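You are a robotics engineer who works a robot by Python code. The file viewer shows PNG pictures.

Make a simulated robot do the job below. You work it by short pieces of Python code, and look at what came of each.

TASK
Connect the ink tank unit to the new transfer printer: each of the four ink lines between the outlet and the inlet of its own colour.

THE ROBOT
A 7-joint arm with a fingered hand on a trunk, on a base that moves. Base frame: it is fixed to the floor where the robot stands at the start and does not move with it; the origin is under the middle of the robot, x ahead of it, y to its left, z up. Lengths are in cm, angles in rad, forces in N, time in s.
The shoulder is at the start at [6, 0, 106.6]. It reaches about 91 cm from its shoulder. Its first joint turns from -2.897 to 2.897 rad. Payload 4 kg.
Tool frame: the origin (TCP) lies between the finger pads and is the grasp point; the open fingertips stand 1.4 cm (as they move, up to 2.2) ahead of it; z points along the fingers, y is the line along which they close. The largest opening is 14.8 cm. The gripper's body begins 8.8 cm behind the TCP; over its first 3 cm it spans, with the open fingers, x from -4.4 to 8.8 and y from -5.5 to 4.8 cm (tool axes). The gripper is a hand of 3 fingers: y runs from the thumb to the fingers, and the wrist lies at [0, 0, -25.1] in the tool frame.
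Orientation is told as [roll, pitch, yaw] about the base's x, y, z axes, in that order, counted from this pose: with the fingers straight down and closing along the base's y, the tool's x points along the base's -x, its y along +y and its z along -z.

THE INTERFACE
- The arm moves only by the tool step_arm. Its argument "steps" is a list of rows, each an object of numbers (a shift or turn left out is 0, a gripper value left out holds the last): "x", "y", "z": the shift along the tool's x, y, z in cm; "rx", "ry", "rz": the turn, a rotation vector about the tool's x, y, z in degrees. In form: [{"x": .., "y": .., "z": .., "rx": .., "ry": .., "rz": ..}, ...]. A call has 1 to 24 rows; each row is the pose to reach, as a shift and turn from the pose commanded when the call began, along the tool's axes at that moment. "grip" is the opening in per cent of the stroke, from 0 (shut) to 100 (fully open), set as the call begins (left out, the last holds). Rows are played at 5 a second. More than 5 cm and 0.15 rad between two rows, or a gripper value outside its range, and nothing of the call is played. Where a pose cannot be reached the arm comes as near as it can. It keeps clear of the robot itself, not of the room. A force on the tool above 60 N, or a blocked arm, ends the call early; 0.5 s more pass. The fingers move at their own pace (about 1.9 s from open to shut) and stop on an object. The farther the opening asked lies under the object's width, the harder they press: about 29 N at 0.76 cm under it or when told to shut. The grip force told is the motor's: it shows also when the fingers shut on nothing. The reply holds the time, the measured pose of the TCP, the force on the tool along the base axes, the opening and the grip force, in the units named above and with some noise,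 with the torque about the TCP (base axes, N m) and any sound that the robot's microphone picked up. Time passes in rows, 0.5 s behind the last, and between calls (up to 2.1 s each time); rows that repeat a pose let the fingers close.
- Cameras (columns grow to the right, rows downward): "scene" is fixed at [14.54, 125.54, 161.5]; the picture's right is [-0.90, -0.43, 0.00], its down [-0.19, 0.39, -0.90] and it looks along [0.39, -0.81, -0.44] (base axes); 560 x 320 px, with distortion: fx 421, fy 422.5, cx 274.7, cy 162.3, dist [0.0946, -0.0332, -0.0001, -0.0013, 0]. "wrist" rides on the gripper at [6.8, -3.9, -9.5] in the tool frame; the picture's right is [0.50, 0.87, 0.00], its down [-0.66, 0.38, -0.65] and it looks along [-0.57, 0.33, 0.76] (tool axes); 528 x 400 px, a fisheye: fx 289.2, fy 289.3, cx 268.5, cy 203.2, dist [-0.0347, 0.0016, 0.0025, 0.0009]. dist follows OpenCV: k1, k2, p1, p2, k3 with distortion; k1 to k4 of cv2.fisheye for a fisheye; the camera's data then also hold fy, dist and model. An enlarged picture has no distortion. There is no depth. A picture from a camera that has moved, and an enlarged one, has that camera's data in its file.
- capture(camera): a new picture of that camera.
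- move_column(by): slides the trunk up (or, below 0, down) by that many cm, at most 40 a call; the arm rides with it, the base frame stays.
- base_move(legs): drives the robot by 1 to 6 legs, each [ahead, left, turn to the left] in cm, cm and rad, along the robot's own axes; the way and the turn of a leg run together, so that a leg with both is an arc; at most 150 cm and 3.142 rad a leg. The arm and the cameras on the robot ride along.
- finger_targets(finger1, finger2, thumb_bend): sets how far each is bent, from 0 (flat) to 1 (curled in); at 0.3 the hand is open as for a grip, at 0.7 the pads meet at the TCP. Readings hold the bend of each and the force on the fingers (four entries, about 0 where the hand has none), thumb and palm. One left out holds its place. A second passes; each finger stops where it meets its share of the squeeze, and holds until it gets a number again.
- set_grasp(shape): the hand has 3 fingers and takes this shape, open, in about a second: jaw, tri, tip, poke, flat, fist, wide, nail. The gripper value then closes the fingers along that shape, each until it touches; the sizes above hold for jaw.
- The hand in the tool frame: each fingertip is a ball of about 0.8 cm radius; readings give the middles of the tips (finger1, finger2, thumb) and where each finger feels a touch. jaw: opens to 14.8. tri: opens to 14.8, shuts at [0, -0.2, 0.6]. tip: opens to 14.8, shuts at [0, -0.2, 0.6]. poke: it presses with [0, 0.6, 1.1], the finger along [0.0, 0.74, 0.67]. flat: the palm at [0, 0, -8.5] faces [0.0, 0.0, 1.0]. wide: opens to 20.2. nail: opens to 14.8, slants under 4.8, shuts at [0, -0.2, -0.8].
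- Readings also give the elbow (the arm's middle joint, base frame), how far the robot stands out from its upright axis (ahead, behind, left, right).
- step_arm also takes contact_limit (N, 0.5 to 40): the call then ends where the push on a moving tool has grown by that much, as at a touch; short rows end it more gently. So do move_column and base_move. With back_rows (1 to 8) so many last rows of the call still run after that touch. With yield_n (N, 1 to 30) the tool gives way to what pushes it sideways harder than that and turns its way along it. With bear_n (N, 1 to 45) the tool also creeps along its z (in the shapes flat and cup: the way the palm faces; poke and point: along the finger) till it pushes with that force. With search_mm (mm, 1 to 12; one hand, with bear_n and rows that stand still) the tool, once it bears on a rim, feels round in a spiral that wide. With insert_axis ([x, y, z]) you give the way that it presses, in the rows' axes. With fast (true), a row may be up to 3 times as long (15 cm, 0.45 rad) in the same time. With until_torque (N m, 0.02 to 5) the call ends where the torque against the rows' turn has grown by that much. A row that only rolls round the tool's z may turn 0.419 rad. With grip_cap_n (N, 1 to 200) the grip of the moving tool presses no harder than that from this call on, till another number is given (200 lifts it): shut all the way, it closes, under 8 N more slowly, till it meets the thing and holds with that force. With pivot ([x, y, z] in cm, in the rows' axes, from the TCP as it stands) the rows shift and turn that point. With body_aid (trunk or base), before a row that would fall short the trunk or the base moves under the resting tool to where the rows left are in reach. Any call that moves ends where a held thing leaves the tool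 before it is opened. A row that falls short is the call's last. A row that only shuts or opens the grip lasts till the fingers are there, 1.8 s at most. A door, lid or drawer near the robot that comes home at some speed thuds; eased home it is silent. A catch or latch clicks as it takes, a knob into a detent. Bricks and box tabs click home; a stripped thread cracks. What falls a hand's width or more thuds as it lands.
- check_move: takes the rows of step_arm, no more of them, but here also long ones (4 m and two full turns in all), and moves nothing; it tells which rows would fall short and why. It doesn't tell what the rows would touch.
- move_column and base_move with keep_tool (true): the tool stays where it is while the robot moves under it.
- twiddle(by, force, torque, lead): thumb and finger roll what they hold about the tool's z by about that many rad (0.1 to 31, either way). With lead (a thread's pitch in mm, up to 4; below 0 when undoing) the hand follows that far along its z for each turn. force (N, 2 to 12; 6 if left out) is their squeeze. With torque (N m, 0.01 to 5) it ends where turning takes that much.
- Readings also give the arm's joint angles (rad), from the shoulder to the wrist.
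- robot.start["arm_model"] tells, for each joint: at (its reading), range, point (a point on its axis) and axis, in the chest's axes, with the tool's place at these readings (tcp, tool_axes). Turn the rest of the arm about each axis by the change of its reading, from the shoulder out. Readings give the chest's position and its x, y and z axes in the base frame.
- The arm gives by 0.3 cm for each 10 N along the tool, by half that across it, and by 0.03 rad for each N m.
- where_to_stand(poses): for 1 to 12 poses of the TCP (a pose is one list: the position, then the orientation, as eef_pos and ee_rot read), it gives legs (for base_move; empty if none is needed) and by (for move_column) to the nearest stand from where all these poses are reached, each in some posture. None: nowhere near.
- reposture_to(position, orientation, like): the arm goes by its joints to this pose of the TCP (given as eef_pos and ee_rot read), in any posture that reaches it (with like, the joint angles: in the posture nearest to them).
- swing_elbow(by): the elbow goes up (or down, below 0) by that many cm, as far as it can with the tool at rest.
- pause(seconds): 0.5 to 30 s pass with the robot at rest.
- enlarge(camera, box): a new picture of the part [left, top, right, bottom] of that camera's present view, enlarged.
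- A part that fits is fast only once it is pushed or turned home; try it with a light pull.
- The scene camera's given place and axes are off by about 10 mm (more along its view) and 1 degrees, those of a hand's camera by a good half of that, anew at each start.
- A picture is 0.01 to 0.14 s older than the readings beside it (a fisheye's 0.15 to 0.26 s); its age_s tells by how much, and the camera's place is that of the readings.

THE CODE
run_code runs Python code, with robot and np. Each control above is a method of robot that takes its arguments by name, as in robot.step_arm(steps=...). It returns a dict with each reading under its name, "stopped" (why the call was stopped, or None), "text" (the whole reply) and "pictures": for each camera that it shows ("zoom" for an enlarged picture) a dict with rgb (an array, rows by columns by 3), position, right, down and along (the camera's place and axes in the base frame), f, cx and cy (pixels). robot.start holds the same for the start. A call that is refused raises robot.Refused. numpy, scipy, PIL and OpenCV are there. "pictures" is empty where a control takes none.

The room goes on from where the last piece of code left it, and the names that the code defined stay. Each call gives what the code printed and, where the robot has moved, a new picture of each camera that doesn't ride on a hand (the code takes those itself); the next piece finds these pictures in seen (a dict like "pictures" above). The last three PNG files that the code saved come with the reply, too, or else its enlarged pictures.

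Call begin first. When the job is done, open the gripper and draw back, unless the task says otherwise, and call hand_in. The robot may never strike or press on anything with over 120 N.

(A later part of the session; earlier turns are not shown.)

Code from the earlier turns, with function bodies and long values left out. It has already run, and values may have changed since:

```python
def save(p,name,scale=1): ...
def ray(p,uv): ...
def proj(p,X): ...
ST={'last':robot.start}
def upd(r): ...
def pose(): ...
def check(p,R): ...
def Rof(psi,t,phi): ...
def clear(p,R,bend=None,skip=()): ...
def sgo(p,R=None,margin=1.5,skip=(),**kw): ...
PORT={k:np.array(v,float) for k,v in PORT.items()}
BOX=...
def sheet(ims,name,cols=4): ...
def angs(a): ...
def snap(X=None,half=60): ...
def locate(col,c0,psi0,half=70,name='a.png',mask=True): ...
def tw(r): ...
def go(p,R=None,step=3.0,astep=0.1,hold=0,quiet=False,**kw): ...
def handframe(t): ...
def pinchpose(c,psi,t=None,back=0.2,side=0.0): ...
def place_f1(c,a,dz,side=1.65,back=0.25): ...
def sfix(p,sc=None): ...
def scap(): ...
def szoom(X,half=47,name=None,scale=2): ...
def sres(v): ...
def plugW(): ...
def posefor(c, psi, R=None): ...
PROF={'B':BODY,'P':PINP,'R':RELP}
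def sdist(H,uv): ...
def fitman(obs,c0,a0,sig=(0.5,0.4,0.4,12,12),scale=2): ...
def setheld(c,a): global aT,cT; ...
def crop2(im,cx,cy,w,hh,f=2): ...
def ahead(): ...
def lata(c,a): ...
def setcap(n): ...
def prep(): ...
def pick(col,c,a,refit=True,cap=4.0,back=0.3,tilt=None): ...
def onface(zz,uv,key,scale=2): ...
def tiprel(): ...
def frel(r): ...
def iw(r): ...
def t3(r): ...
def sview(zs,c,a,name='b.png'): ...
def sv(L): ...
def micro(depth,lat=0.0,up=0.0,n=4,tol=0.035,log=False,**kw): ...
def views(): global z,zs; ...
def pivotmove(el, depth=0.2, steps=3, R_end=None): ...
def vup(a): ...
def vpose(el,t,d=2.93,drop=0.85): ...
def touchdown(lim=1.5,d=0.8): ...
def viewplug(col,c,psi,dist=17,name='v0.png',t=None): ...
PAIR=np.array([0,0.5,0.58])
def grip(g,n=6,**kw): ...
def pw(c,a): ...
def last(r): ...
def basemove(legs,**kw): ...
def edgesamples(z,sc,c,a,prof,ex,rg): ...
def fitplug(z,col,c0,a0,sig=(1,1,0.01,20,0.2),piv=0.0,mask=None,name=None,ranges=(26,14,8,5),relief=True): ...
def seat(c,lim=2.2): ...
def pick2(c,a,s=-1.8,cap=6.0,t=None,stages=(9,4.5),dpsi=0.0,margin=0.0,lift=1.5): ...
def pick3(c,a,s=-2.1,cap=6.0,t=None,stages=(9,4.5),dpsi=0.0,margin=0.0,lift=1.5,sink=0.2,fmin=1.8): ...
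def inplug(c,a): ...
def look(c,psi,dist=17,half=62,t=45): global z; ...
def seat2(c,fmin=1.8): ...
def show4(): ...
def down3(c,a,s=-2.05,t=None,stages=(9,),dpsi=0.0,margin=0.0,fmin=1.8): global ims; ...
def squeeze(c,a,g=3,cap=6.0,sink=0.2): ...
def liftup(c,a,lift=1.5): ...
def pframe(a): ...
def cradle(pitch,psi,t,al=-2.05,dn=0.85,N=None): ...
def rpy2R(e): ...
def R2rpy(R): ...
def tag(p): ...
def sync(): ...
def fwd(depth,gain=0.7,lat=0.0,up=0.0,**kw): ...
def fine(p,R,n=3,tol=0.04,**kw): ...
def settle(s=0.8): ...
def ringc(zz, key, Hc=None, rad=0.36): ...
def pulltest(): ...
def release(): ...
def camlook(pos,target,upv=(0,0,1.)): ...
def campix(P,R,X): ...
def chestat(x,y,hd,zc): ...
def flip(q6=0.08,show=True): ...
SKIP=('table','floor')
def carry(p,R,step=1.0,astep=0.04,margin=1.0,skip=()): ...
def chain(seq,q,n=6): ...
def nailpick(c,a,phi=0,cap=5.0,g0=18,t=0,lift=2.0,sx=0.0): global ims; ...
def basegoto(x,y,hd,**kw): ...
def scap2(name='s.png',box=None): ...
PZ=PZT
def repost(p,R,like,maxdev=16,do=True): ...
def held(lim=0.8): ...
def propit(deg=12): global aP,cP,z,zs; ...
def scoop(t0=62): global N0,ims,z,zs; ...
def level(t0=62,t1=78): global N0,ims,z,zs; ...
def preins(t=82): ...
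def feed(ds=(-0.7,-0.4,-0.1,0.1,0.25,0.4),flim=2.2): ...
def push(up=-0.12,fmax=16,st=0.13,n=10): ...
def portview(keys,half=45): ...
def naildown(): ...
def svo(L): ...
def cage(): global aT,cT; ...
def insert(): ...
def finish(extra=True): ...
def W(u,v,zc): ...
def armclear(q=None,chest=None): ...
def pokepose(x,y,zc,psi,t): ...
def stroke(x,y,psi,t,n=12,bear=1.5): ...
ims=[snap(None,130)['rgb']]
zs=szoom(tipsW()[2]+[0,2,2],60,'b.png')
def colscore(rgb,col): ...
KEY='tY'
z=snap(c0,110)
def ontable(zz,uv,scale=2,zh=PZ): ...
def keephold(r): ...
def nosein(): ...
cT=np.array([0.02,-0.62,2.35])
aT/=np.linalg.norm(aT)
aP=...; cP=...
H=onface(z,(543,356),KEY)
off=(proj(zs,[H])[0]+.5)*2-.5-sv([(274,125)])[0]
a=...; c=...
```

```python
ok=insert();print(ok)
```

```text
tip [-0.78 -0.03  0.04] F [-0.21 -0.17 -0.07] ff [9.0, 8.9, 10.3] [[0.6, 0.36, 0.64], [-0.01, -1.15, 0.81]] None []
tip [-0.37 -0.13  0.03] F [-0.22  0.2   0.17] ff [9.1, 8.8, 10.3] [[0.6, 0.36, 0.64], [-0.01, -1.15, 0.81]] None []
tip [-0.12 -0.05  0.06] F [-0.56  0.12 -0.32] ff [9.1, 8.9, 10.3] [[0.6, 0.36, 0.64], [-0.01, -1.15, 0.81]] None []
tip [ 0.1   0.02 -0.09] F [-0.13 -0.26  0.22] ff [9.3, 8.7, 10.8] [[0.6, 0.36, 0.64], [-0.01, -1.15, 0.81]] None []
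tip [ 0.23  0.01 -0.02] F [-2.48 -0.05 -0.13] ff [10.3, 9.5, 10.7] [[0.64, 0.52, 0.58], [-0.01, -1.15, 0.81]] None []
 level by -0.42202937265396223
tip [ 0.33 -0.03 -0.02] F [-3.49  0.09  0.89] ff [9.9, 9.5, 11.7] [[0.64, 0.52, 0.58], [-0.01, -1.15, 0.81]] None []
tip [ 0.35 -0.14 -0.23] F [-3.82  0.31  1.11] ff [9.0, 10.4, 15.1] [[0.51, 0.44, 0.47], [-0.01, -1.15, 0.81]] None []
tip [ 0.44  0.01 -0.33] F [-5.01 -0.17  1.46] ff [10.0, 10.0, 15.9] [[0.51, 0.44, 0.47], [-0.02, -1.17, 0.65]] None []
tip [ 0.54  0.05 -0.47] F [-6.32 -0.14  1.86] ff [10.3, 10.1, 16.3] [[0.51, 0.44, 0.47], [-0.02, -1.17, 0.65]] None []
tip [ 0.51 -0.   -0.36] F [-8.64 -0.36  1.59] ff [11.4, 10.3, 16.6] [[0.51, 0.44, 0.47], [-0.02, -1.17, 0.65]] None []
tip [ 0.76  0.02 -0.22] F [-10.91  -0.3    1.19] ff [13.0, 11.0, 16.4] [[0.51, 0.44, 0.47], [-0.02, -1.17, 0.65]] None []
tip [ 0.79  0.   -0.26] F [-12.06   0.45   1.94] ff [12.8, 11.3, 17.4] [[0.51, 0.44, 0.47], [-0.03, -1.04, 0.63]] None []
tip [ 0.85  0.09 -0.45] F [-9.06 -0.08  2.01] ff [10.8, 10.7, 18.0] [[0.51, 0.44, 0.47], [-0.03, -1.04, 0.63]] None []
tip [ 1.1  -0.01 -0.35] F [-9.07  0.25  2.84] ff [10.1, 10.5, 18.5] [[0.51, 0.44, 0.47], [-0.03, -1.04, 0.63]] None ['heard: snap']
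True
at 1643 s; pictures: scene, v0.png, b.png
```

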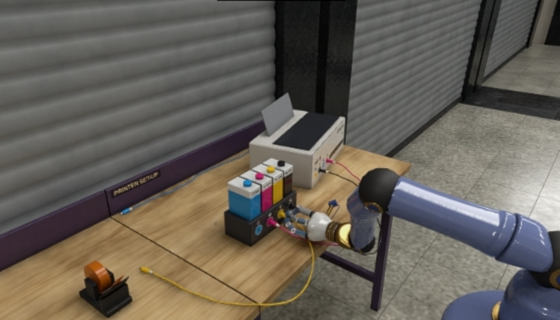

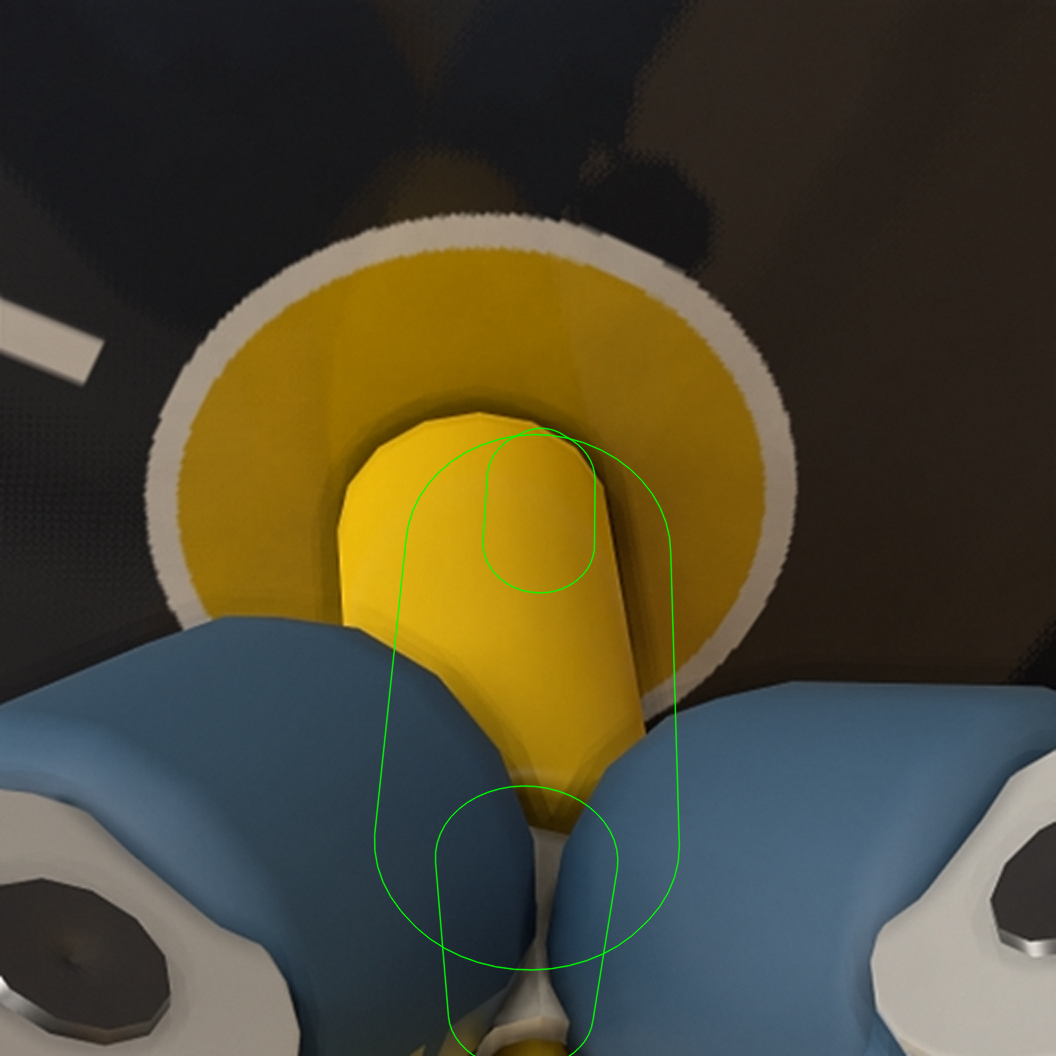

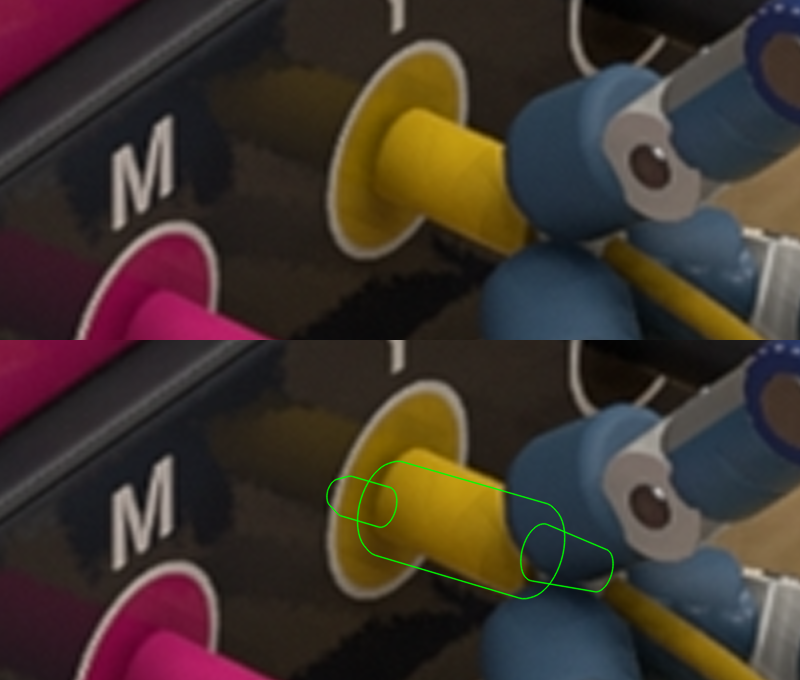

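```python
finish();portview(['tM','tY','tK'])
```

```text
tip [ 1.03 -0.06 -0.37] F [-10.23   0.32   2.68] ff [9.9, 10.4, 19.1] [[0.51, 0.44, 0.47], [-0.03, -1.04, 0.63]] None []
  pull [ 1.01 -0.08 -0.38] [-7.5   0.29  2.68]
  pull [ 1.01 -0.08 -0.38] [-5.42  0.46  2.6 ]
  pull [ 0.98 -0.06 -0.39] [-0.67 -0.13  2.82]
  pull [ 0.98 -0.06 -0.39] [-0.55  0.18  2.85]
  pull [ 0.92 -0.06 -0.53] [ 2.25 -0.75  2.72]
None
at 1655 s; pictures: scene, b.png, a.png
```

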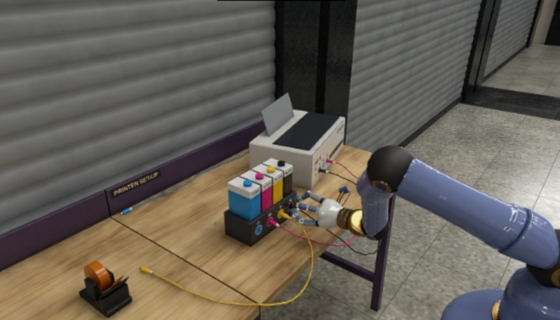

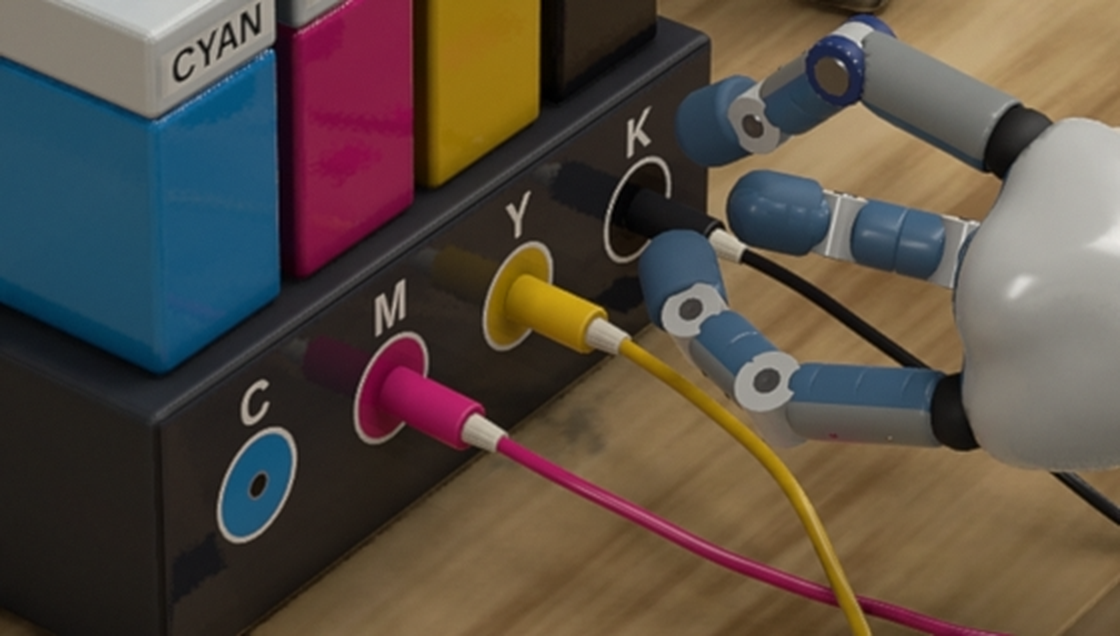

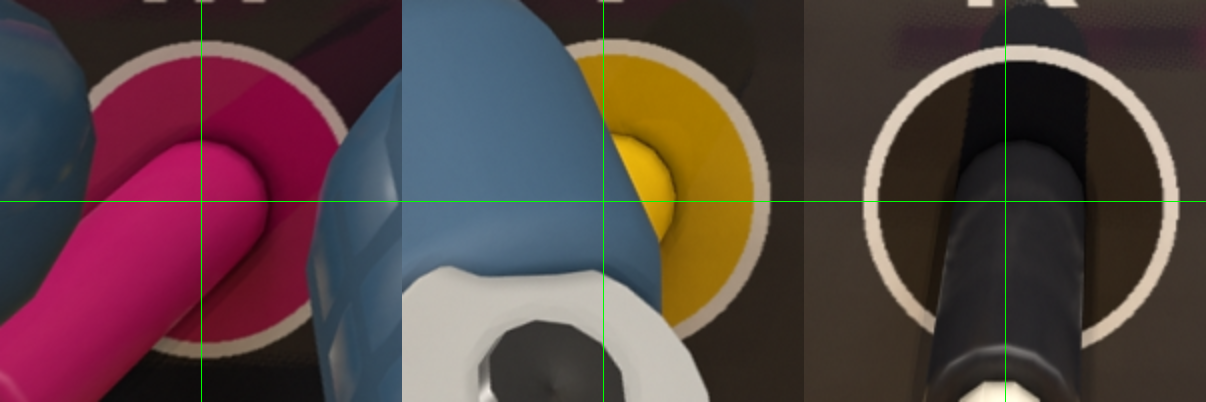

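```python
r=sgo([52,26,100],Rof(-8,55,-90),quiet=True)
r=sgo([54,48,104],Rof(10,10,-150),quiet=True);print(r['joint angles'])
r=upd(robot.set_grasp(shape='nail'));grip(18)
def fromscene(uv,zh=PZ):
    o,d=ray(seen['scene'],np.array(uv,float));return o+d*(zh-o[2])/d[2]
zs=szoom(np.array([89.5,58.5,PZ]),47,'b.png')
r=basegoto(19,54,0);print(armclear(),r['joint angles'])
```

```text
[-0.618, 0.831, -1.037, 1.286, -2.347, -1.248, 0.476]
base [18.39, 54.0, 0.001] [18.41, 54.1, 110.13] None [82.7, 57.58, 103.97]
(30.6, 'bottles') [-0.618, 0.827, -1.037, 1.29, -2.346, -1.246, 0.471]
at 1667 s; pictures: scene, b.png
```

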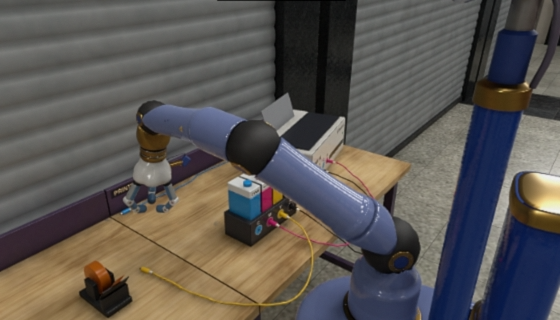

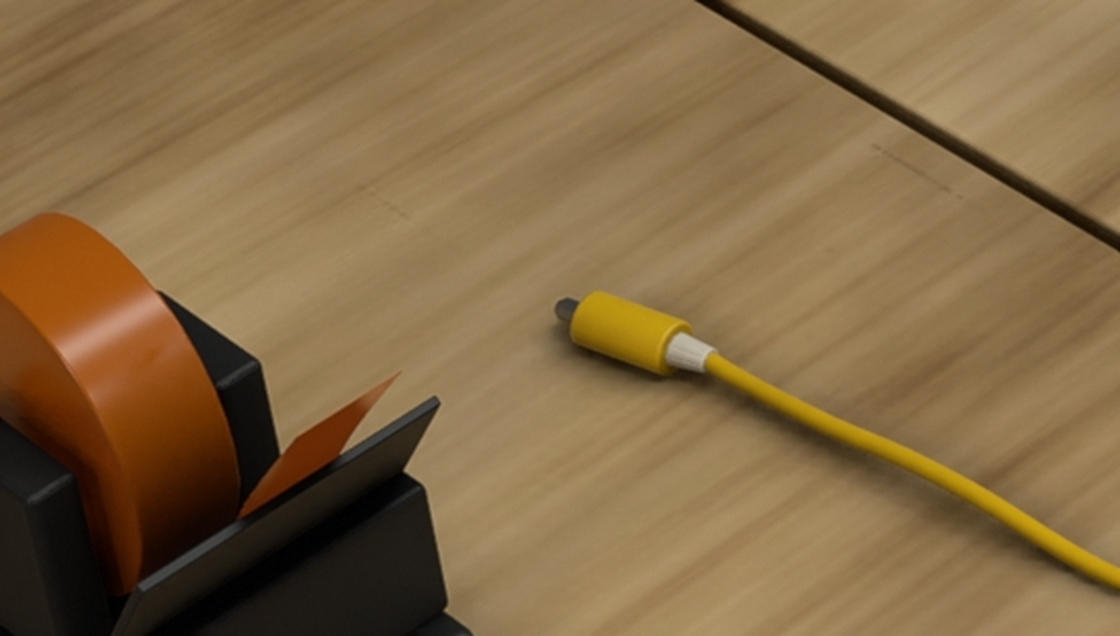

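```python
print(zs['rgb'].shape)
k=1120/zs['rgb'].shape[1]
p1=ontable(zs,(560,308),k);p2=ontable(zs,(712,361),k);a0=(p1-p2)/np.linalg.norm(p1-p2);c0=p1-2.23*a0;print(c0,angs(a0))
R=Rof(angs(a0)[0],0,180);print(check(c0+[0,0,0.5],R))
r=sgo(c0+[0,0,6]+a0*1.0,R,quiet=True);settle(0.6);print(r['joint angles'],armclear())
c,a=locate('Y',c0,angs(a0)[0],half=62,name='a.png',mask=True)[:2];print(c,angs(a))
```

```text
(318, 560, 3)
[87.46 58.1  82.7 ] [2.06 0.  ]
every row is in reach
fingertips at the last pose, as now bent (base frame): [[85.5, 59.0, 84.0], [89.2, 59.2, 84.0], [87.6, 55.9, 84.0]]
[-0.349, 1.318, -0.99, 0.705, -2.185, -1.419, 1.306] (25.1, 'bottles')
fit [87.59 58.16 82.7 ] [0.99 0.01] dx [-0.08  0.01  0.    1.04  0.01] n [107, 31] med 0.75
[87.59 58.16 82.7 ] [0.99 0.01]
at 1669 s; pictures: scene, a.png
```

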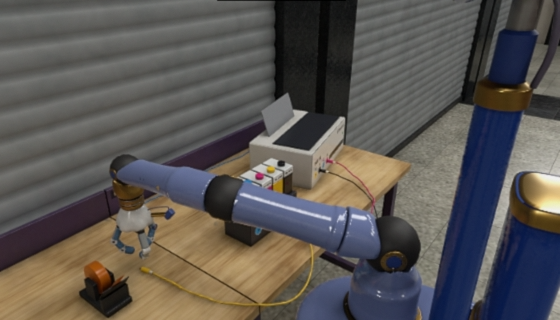

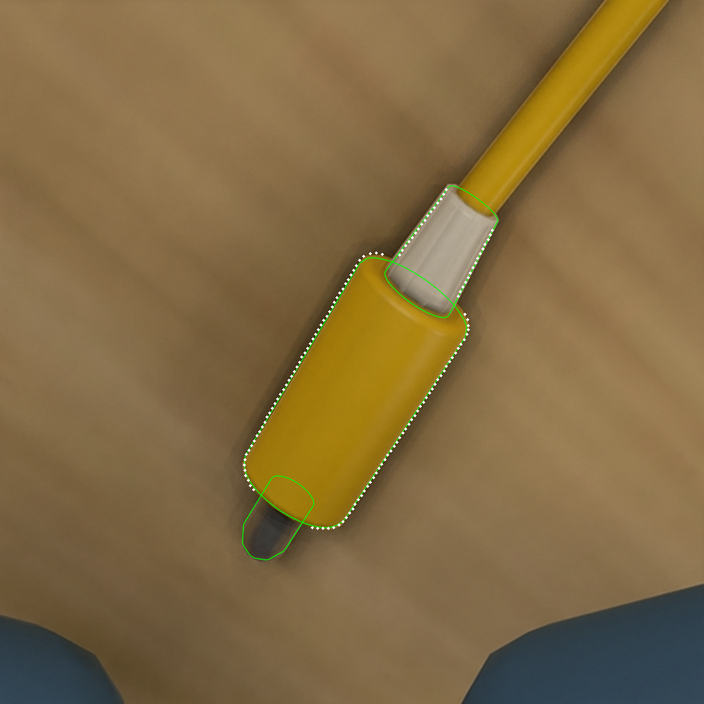

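```python
nailpick(c,a,phi=180,sx=-0.15);grip(0,5,grip_cap_n=7);print(held(),ST['last']['chest position'])
```

```text
open 2.72 lat [ 1.62  1.43 -1.71] along [-2.01  1.86  0.01] up [0.72 0.6  0.73] ff [0.0, 0.0, 0.0] F [-0.06, -0.4, 0.21]
None [87.51, 58.78, 81.94]
   open 2.65 lat [ 1.54  1.58 -1.6 ] along [-2.03  1.55 -0.22] up [0.27 0.21 0.23] ff [2.2, 0.1, 1.0] F [-0.19, 0.08, 1.34]
None [87.61, 58.76, 81.79]
   open 1.53 lat [ 1.34  1.3  -1.01] along [-1.13  1.09  0.11] up [0.15 0.16 0.18] ff [3.6, 2.2, 7.1] F [-0.22, -0.52, 2.69]
open 1.53 [[1.15, 0.74, -0.9], [-1.07, 0.69, -0.9], [-0.08, -1.62, -0.93]] ff [3.6, 2.2, 7.1] gf 5.1 [[1.05, 0.32, -0.76], [-1.01, 0.09, -0.82], [0.04, -1.18, -0.55]] [-0.22, -0.52, 2.69] None
in hand [ 0.02 -0.6  -0.75] [-1. -0.  0.]
None
open 1.47 [[1.15, 0.74, -0.9], [-1.07, 0.6, -0.89], [-0.08, -1.62, -0.93]] ff [2.7, 2.0, 4.7] gf 5.3 [[0.89, 0.11, -0.91], [-0.99, 0.07, -0.94], [-0.05, -1.08, -0.98]] [-0.09, -0.14, 0.0] None
  held? [4.4, 3.8, 7.4] [[0.85, 0.23, -0.98], [-1.07, -0.07, -0.93], [-0.15, -1.06, -0.88]] [87.6 58.8 83.6] [-0.41  1.35 -0.97  0.84 -2.15 -1.3   1.27]
True [18.34, 54.13, 110.27]
at 1683 s; pictures: scene, a.png
```

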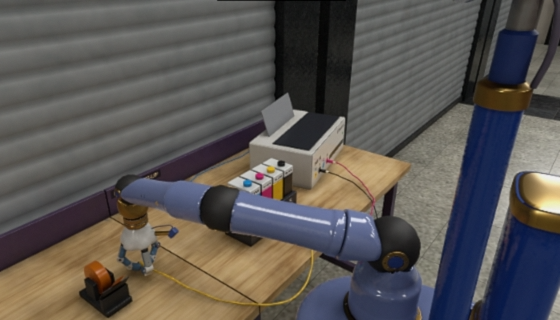

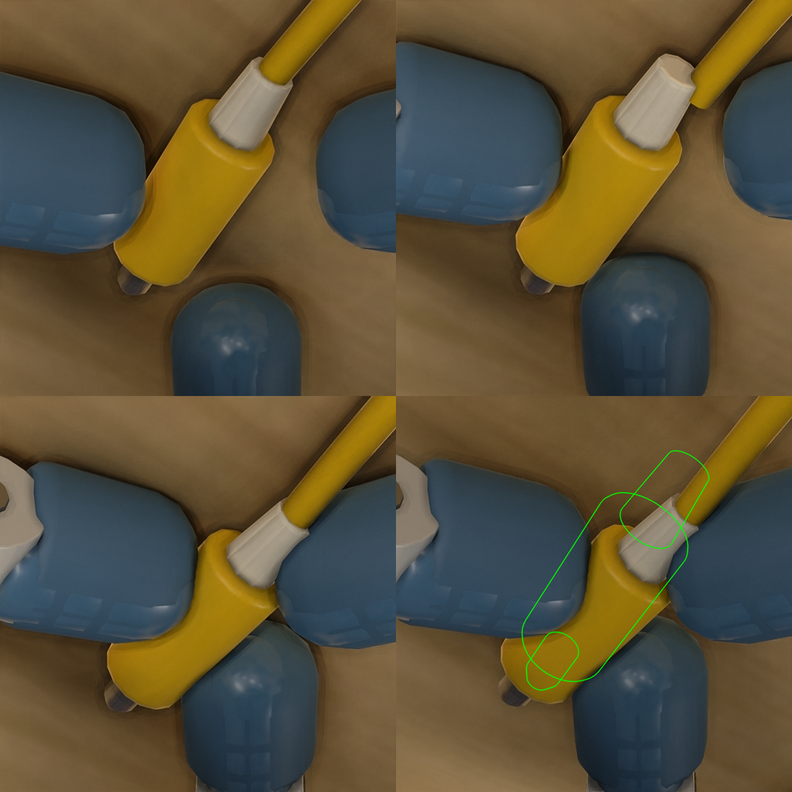

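```python
cT=cT+aT*0.5
Rv=Rof(0,0,180)
carry([84,56,85],Rv,skip=SKIP)
basemove([[-20,0,0]]);assert held()
carry([56,43,90],Rv,skip=('table',));print(armclear(),BOX['printer'])
for y in (30,20,10,0): print(y,clear([54,y,90],Rv,skip=SKIP))
print(clear([56.5,0,82],Rv,skip=SKIP))
```

```text
held? [4.4, 3.5, 7.4] [[0.88, 0.2, -0.92], [-0.99, -0.04, -0.91], [-0.05, -1.12, -0.89]] [84.1 56.  85. ] [-0.48  1.24 -0.99  1.13 -2.15 -1.23  1.12]
base [-1.7, 54.02, -0.002] [-1.63, 54.09, 110.07] None [63.97, 55.98, 84.95]
  held? [4.8, 3.6, 7.8] [[0.86, 0.05, -0.87], [-1.01, -0.02, -0.9], [-0.12, -1.09, -0.88]] [64. 56. 85.] [-0.48  1.24 -0.99  1.13 -2.15 -1.23  1.12]
  held? [4.7, 3.1, 6.0] [[0.79, 0.22, -0.91], [-0.66, 0.0, -0.87], [-0.12, -1.1, -0.92]] [55.9 43.  90.1] [-0.42  1.03 -1.06  1.51 -2.2  -1.17  0.75]
(14.4, 'bottles') (array([ 77.43, -21.96,  89.72]), array([[ 1.  ,  0.03,  0.  ],
       [-0.03,  1.  ,  0.  ],
       [ 0.  ,  0.  ,  1.  ]]), array([13.  , 18.9 ,  7.57]))
30 (7.52, 'bottles', 0)
20 (5.47, 'bottles', 0)
10 (4.37, 'tank', 14)
0 (6.03, 'printer', 0)
(3.09, 'printer', 0)
at 1690 s; pictures: scene
```

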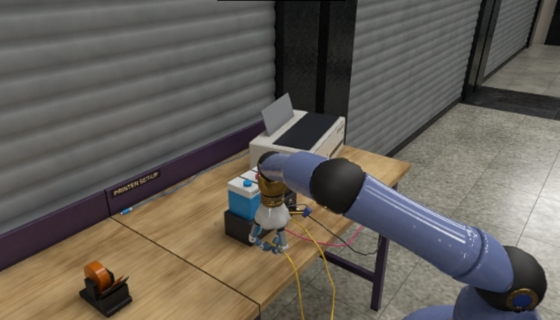

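```python
carry([54,41,90],Rv,skip=('table',))
for d in (-20,-21):
    r=basemove([[0,d,0]]);assert held()
print(pose()[0]);zs=szoom(np.array([48,12,80]),95,'b.png')
```

```text
held? [4.7, 2.9, 6.1] [[0.78, 0.23, -0.87], [-0.65, -0.03, -0.88], [-0.09, -1.11, -0.89]] [54.  41.1 90.1] [-0.4   1.   -1.06  1.58 -2.19 -1.14  0.68]
base [-1.64, 34.53, 0.003] [-1.71, 34.34, 110.03] None [54.06, 21.18, 90.13]
  held? [4.7, 3.0, 6.0] [[0.77, 0.2, -0.86], [-0.72, 0.01, -0.95], [-0.13, -1.09, -0.93]] [54.1 21.2 90.1] [-0.4   1.   -1.06  1.58 -2.19 -1.14  0.69]
base [-1.55, 13.69, -0.001] [-1.7, 13.48, 110.09] None [54.01, 0.38, 90.07]
  held? [4.8, 2.9, 5.9] [[0.84, 0.34, -0.86], [-0.76, 0.0, -0.92], [-0.09, -1.15, -0.94]] [54.   0.4 90.1] [-0.4   1.   -1.06  1.58 -2.19 -1.14  0.69]
[54.01  0.38 90.07]
at 1695 s; pictures: scene, b.png
```

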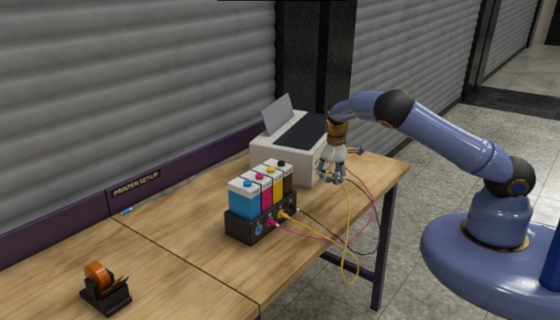

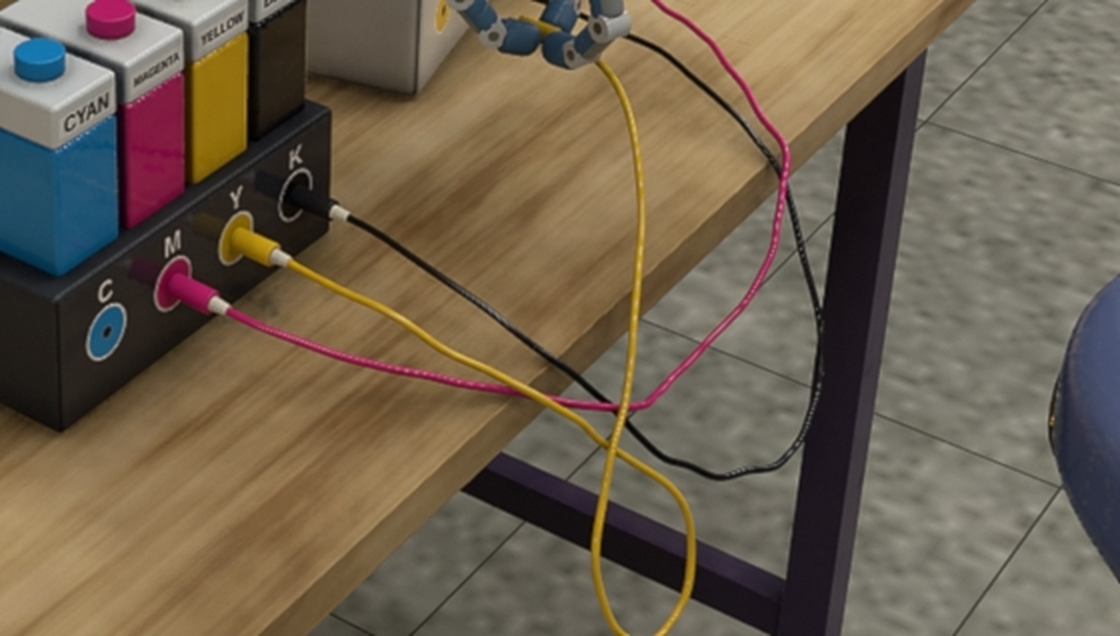

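```python
print(clear([65,5.5,82],Rv,skip=SKIP),clear([65,5.5,88],Rv,skip=SKIP))
Rp=Rof(0,48,-90);print(clear(np.array([65,5,PZ])-[1.85,0,-0.2]-Rp@PAIR,Rp,skip=SKIP))
carry([57,5.5,86],Rv,skip=('table',))
carry([65,5.5,84],Rv,skip=('table',));print(armclear())
c,a,z1=naildown();print(c,a);zs=szoom(np.array([50,10,80]),95,'b.png');save(z1,'v1.png',1)
z=snap(c,80);save(z,'v0.png',1)
```

```text
(2.05, 'printer', 20) (2.05, 'printer', 20)
(3.42, 'printer', 4)
  held? [4.8, 2.9, 6.0] [[0.73, 0.32, -0.95], [-0.71, -0.06, -0.89], [-0.08, -1.09, -0.89]] [57.1  5.5 86. ] [-0.44  1.1  -1.    1.5  -2.14 -1.11  0.8 ]
  held? [4.8, 3.0, 6.0] [[0.79, 0.33, -0.91], [-0.71, -0.01, -0.88], [-0.05, -1.17, -0.9]] [65.   5.6 84.1] [-0.28  1.28 -0.98  1.04 -2.14 -1.24  1.  ]
(4.9, 'bottles')
[64.93  5.49 82.1 ] None
[65.4   4.89 82.7 ] [1. 0. 0.]
at 1709 s; pictures: scene, b.png, v1.png, v0.png
```

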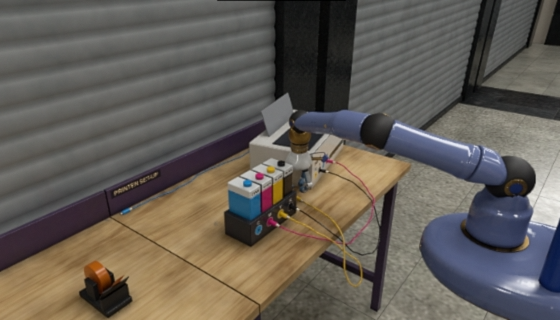

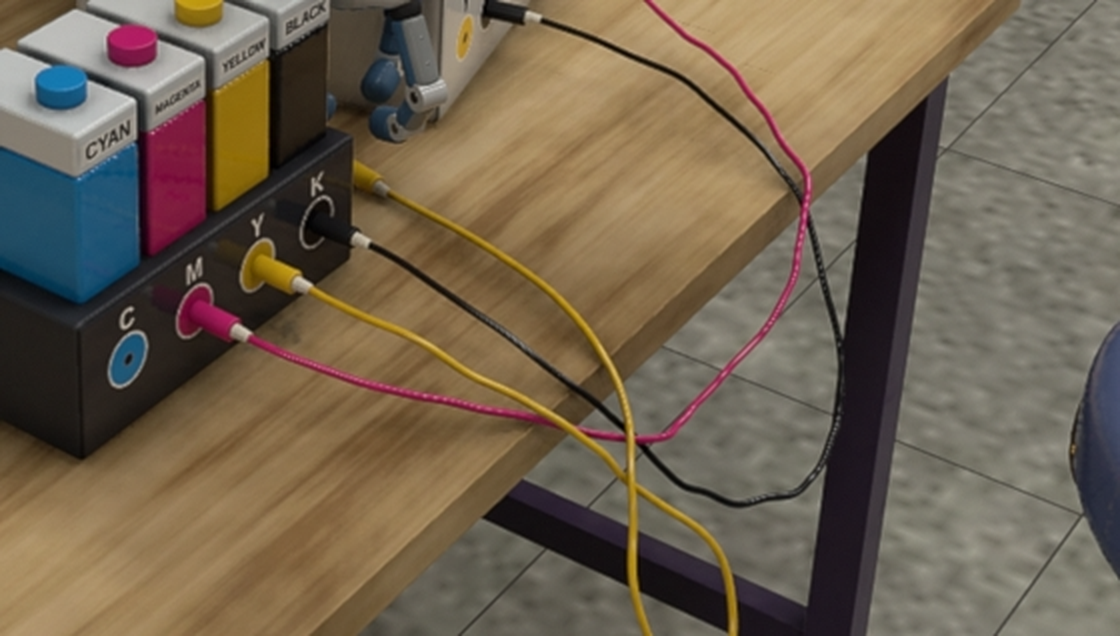

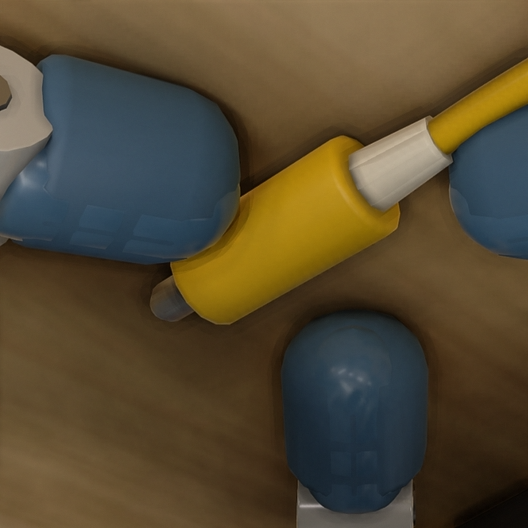

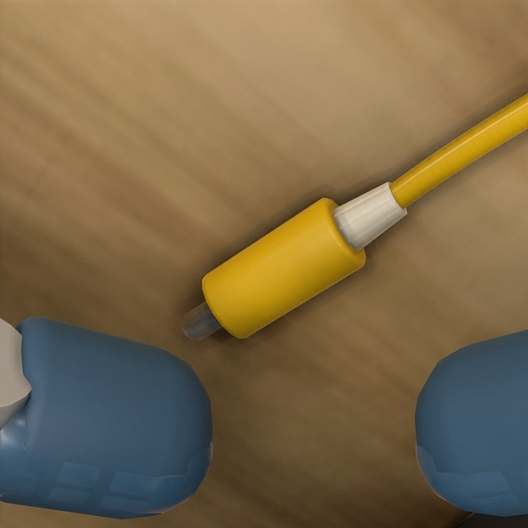

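```python
c,a=locate('Y',c,-20,half=62,name='a.png',mask=True)[:2];print(c,angs(a));cYB,aYB=c.copy(),a.copy()
bt=[0.645,0.645,0.645]
for dp in (0,5,10,15):
    R=Rof(angs(a)[0]+dp,48,-90);P=c-1.8*a+[0,0,0.2]-R@PAIR
    print(dp,clear(P,R,bend=bt,skip=SKIP),clear(P+[0,0,3],R,bend=bt,skip=SKIP))
print(BOX['tank'])
```

```text
fit [65.03  4.77 82.7 ] [-26.13   0.01] dx [-0.07  0.    0.    3.13  0.01] n [115, 33] med 1.22
[65.03  4.77 82.7 ] [-26.13   0.01]
0 (0.44, 'tank', 14) (0.44, 'tank', 14)
5 (0.9, 'tank', 14) (0.9, 'tank', 14)
10 (1.41, 'tank', 14) (1.41, 'tank', 14)
15 (1.95, 'tank', 14) (1.95, 'tank', 14)
(array([69.94, 23.03, 86.28]), array([[ 0.98, -0.2 ,  0.  ],
       [ 0.2 ,  0.98,  0.  ],
       [ 0.  ,  0.  ,  1.  ]]), array([ 5.5 , 11.5 ,  4.12]))
at 1709 s; pictures: a.png
```

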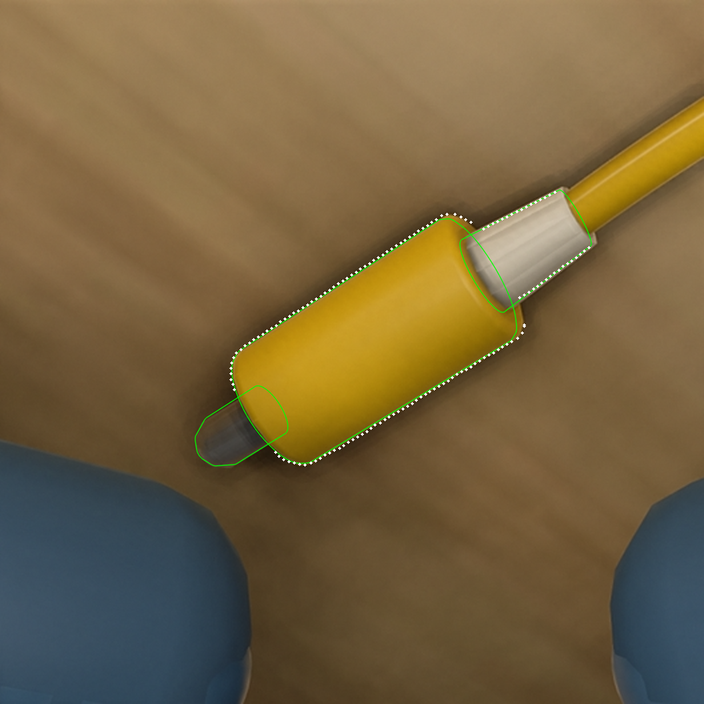

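```python
Rn_=Rof(angs(a)[0],0,180);print(clear(c,Rn_,skip=SKIP),clear([61,3,82],Rn_,skip=SKIP))
nailpick(c,a,phi=180,sx=0.1,lift=1.4)
carry([61.2,3.0,83.3],Rof(-20,0,180),skip=SKIP)
c,a,z1=naildown();print(c,angs(a))
c,a=locate('Y',c,-20,half=62,name='v0.png',mask=True)[:2];print(c,angs(a));cYB,aYB=c.copy(),a.copy()
```

```text
(1.94, 'printer', 20) (2.09, 'printer', 0)
   open 2.62 lat [ 1.67  1.69 -1.45] along [-1.7   1.92  0.05] up [0.56 0.6  0.56] ff [0.0, 0.0, 0.1] F [0.21, -0.12, -0.23]
None [65.45, 5.33, 81.99]
   open 2.68 lat [ 1.59  1.7  -1.44] along [-1.53  2.1   0.22] up [ 0.04  0.01 -0.04] ff [0.2, 1.9, 1.7] F [-0.11, -0.08, 1.44]
None [65.41, 5.23, 82.02]
   open 1.51 lat [ 1.25  1.27 -1.  ] along [-1.03  1.45  0.19] up [0.02 0.05 0.04] ff [1.5, 4.1, 6.5] F [-0.21, -0.38, 2.5]
open 1.51 [[1.29, 0.67, -0.85], [-1.19, 0.69, -0.89], [0.07, -1.58, -0.88]] ff [1.5, 4.1, 6.5] gf 4.9 [[1.07, 0.11, -0.9], [-0.9, 0.16, -0.83], [0.02, -1.17, -0.61]] [-0.21, -0.38, 2.5] None
in hand [ 0.26 -0.58 -0.84] [-1.    0.   -0.01]
None
open 1.52 [[1.29, 0.67, -0.85], [-1.19, 0.69, -0.89], [0.07, -1.58, -0.88]] ff [1.4, 2.6, 3.5] gf 3.5 [[1.1, 0.05, -0.98], [-1.07, 0.2, -0.83], [0.17, -1.02, -0.85]] [0.06, -0.02, -0.2] None
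  held? [1.4, 2.5, 3.6] [[1.11, 0.09, -0.87], [-1.04, 0.16, -0.88], [0.09, -0.97, -0.82]] [61.1  3.2 83.4] [-0.33  1.25 -1.02  1.26 -2.08 -1.18  1.18]
[61.17  3.15 82.04] None
[60.73  2.69 82.7 ] [-19.59   0.  ]
fit [60.26  2.78 82.7 ] [-31.65   0.01] dx [-0.13 -0.02  0.    1.62  0.01] n [117, 34] med 0.72
[60.26  2.78 82.7 ] [-31.65   0.01]
at 1731 s; pictures: scene, a.png, v0.png
```

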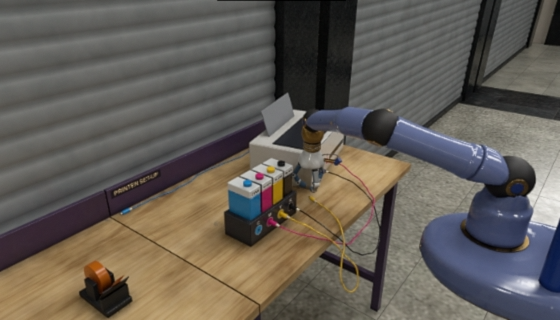

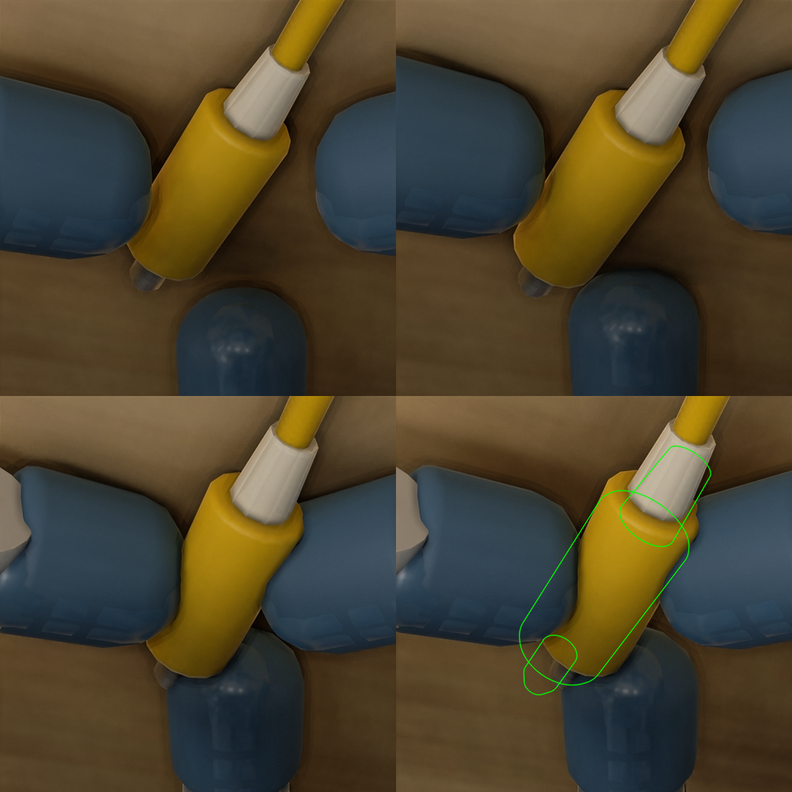

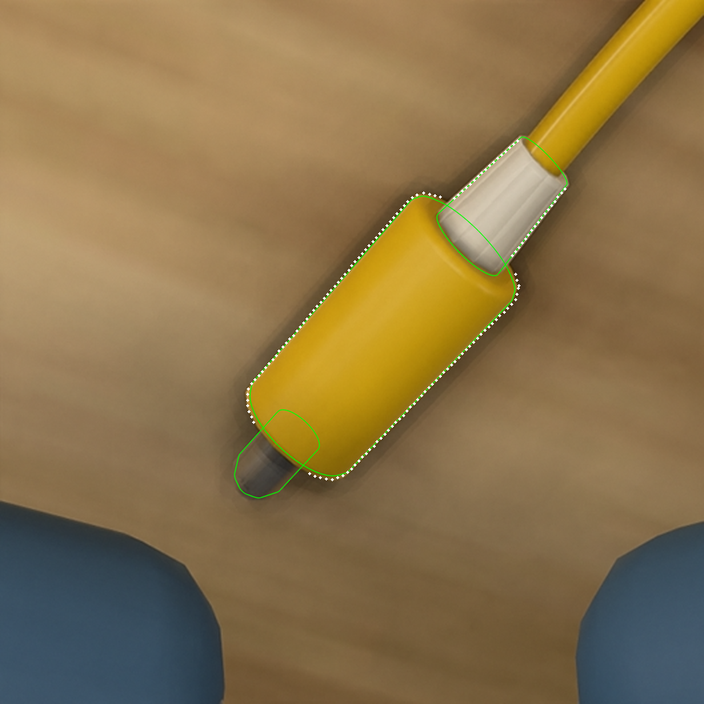

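```python
r=sgo([56,3,100],Rof(-20,0,180),quiet=True,skip=('table',))
r=upd(robot.set_grasp(shape='tip'));grip(16)
r=basegoto(-13,4,0)
repost([50,4,101],Rof(-28,50,-90),[-0.4,0.6,-0.7,2.1,-0.3,-0.4,-2.3],do=False)
```

```text
base [-13.21, 3.49, 0.002] [-13.1, 3.57, 110.06] None [44.6, -6.73, 99.77]
q [-0.47  0.94 -1.21  1.43 -2.26 -1.36  1.16] -> [-1.04  0.69 -1.04  2.   -0.2   0.07 -2.13] 0.0 dev 16.6 clear (6.62, 'bottles', 11)
at 1739 s; pictures: scene
```

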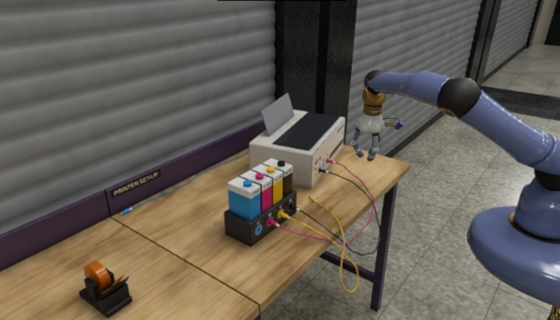

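```python
repost([44,-2,106],Rof(-20,55,-90),[-0.4,0.6,-0.6,2.1,-0.3,-0.4,-2.3],maxdev=19)
look(cYB,-31,t=48);print(ST['last']['joint angles'],ST['last']['chest position'],armclear())
c,a=locate('Y',cYB,-31,half=62,name='a.png',mask=False)[:2];print(c,angs(a))
R=Rof(angs(a)[0],48,-90);P=c-1.8*a+[0,0,0.2]-R@PAIR
print(clear(P,R,skip=SKIP),check(P,R)[:60])
```

```text
q [-0.47  0.94 -1.21  1.43 -2.26 -1.36  1.16] -> [-1.2   0.43 -1.33  2.31 -0.23 -0.2  -2.43] 0.0 dev 16.8 clear (11.45, 'bottles', 11)
[-1.213, 0.456, -1.347, 2.311, -0.311, -0.209, -2.34] None
[-0.81, 1.073, -0.82, 1.7, -0.098, 0.054, -1.983] [-13.1, 3.58, 110.09] (17.8, 'table')
fit [60.24  2.76 82.7 ] [-31.98   0.01] dx [-0.21 -0.04  0.    6.89  0.01] n [97, 20] med 0.72
[60.24  2.76 82.7 ] [-31.98   0.01]
(4.58, 'tank', 14) every row is in reach
fingertips at the last pose, as now be
at 1746 s; pictures: scene, v1.png, a.png
```

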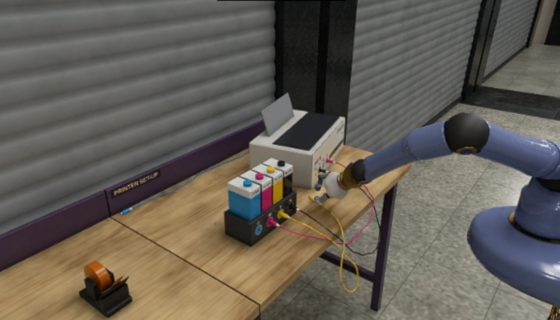

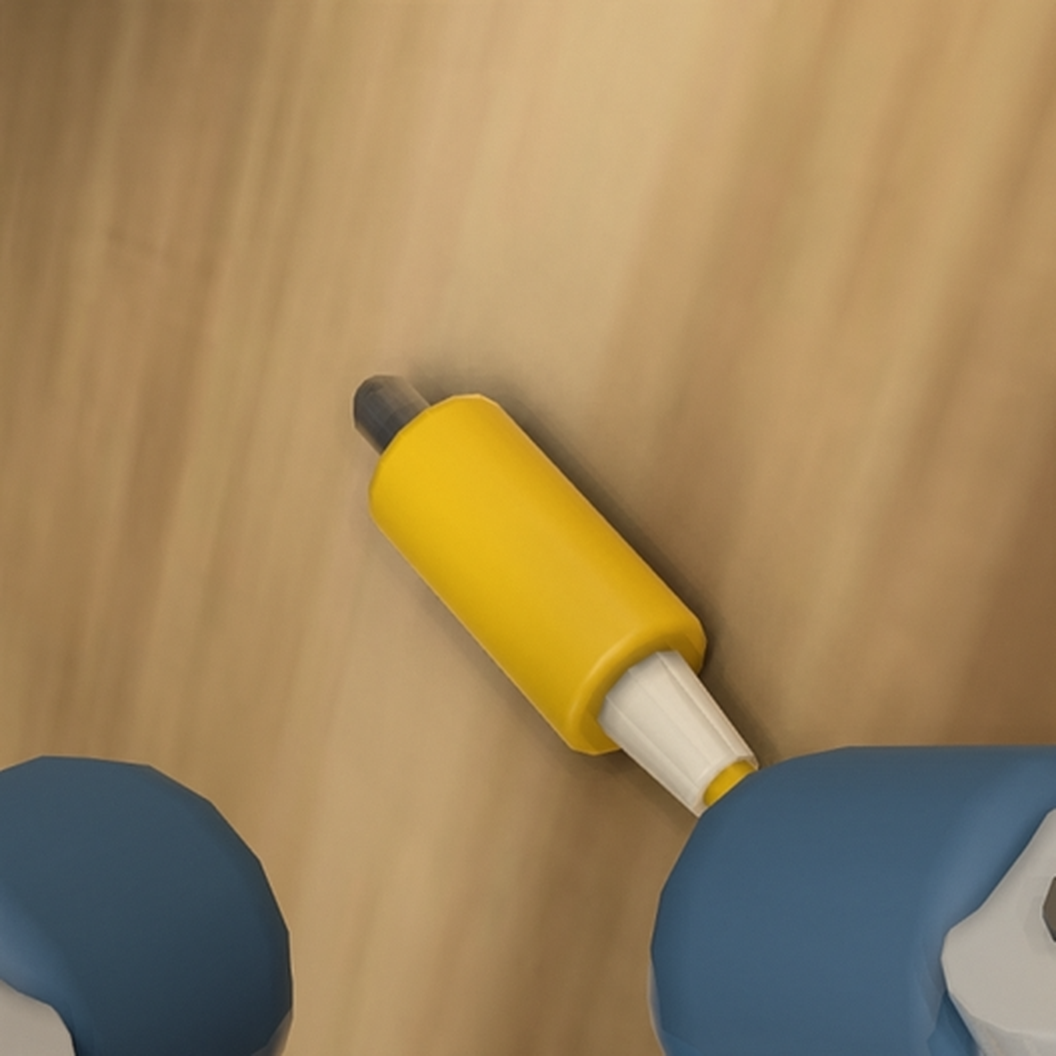

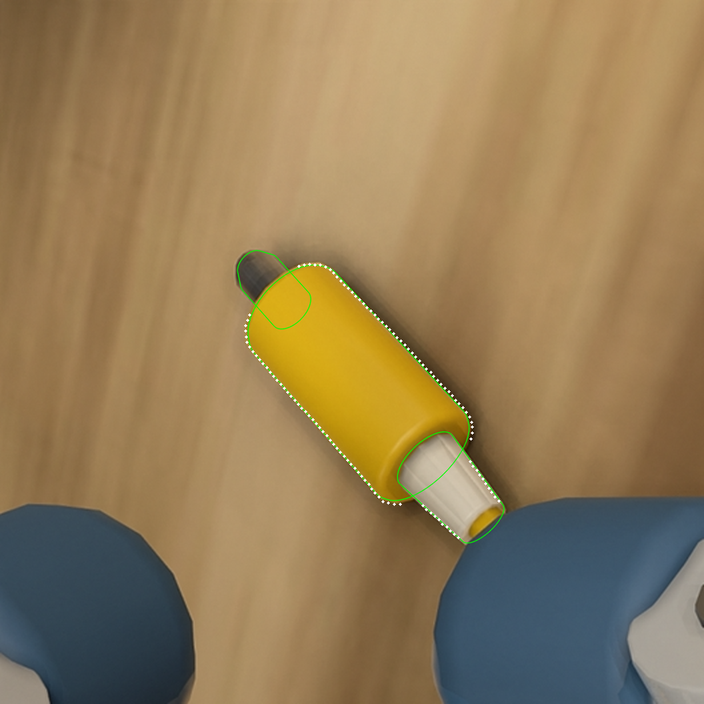

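```python
down3(c,a,s=-1.8,t=48,stages=(7,));print(armclear(),ST['last']['joint angles'])
squeeze(c,a,3);liftup(c,a,1.2)
```

```text
open 2.43 lat [-1.83  1.62 -0.06] along [-2.12 -2.12 -0.19] up [0.52 0.56 2.68] ff [0.0, 0.0, 0.1] F [-0.21, -0.46, 0.28]
   open 2.4 lat [-1.88  1.57 -0.11] along [-2.17 -2.09 -0.22] up [0.05 0.15 2.25] ff [1.8, 0.9, 0.0] F [-0.03, 0.35, 2.34]
   open 1.01 lat [-1.19  0.96 -0.02] along [-1.7  -1.71 -0.42] up [0.41 0.42 1.83] ff [0.5, 1.4, 0.1] F [-0.68, 0.36, 2.22]
(13.6, 'table') [-0.71, 1.185, -0.782, 1.569, -0.101, 0.054, -1.951]
   open 0.68 lat [-0.99  0.89 -0.13] along [-1.74 -1.67 -1.04] up [0.45 0.41 1.29] ff [3.5, 3.3, 3.1] F [-0.53, 0.13, 1.77]
   bend [0.7, 0.7, 0.68] 4.7 [[0.35, 0.41, 0.63], [-0.26, 0.41, 0.67], [0.02, -0.31, 0.8]]
in hand [-0.1  -0.53  2.06] [ 0.   -0.67  0.74]
open 0.46 [[0.93, 0.39, 0.57], [-0.95, 0.44, 0.61], [0.05, -0.81, 0.55]] ff [1.1, 1.3, 0.0] gf 0.0 [[0.39, 0.56, 0.8], [-0.36, 0.63, 0.77], None] [-0.53, -0.07, 0.29] None
at 1765 s; pictures: scene, a.png
```

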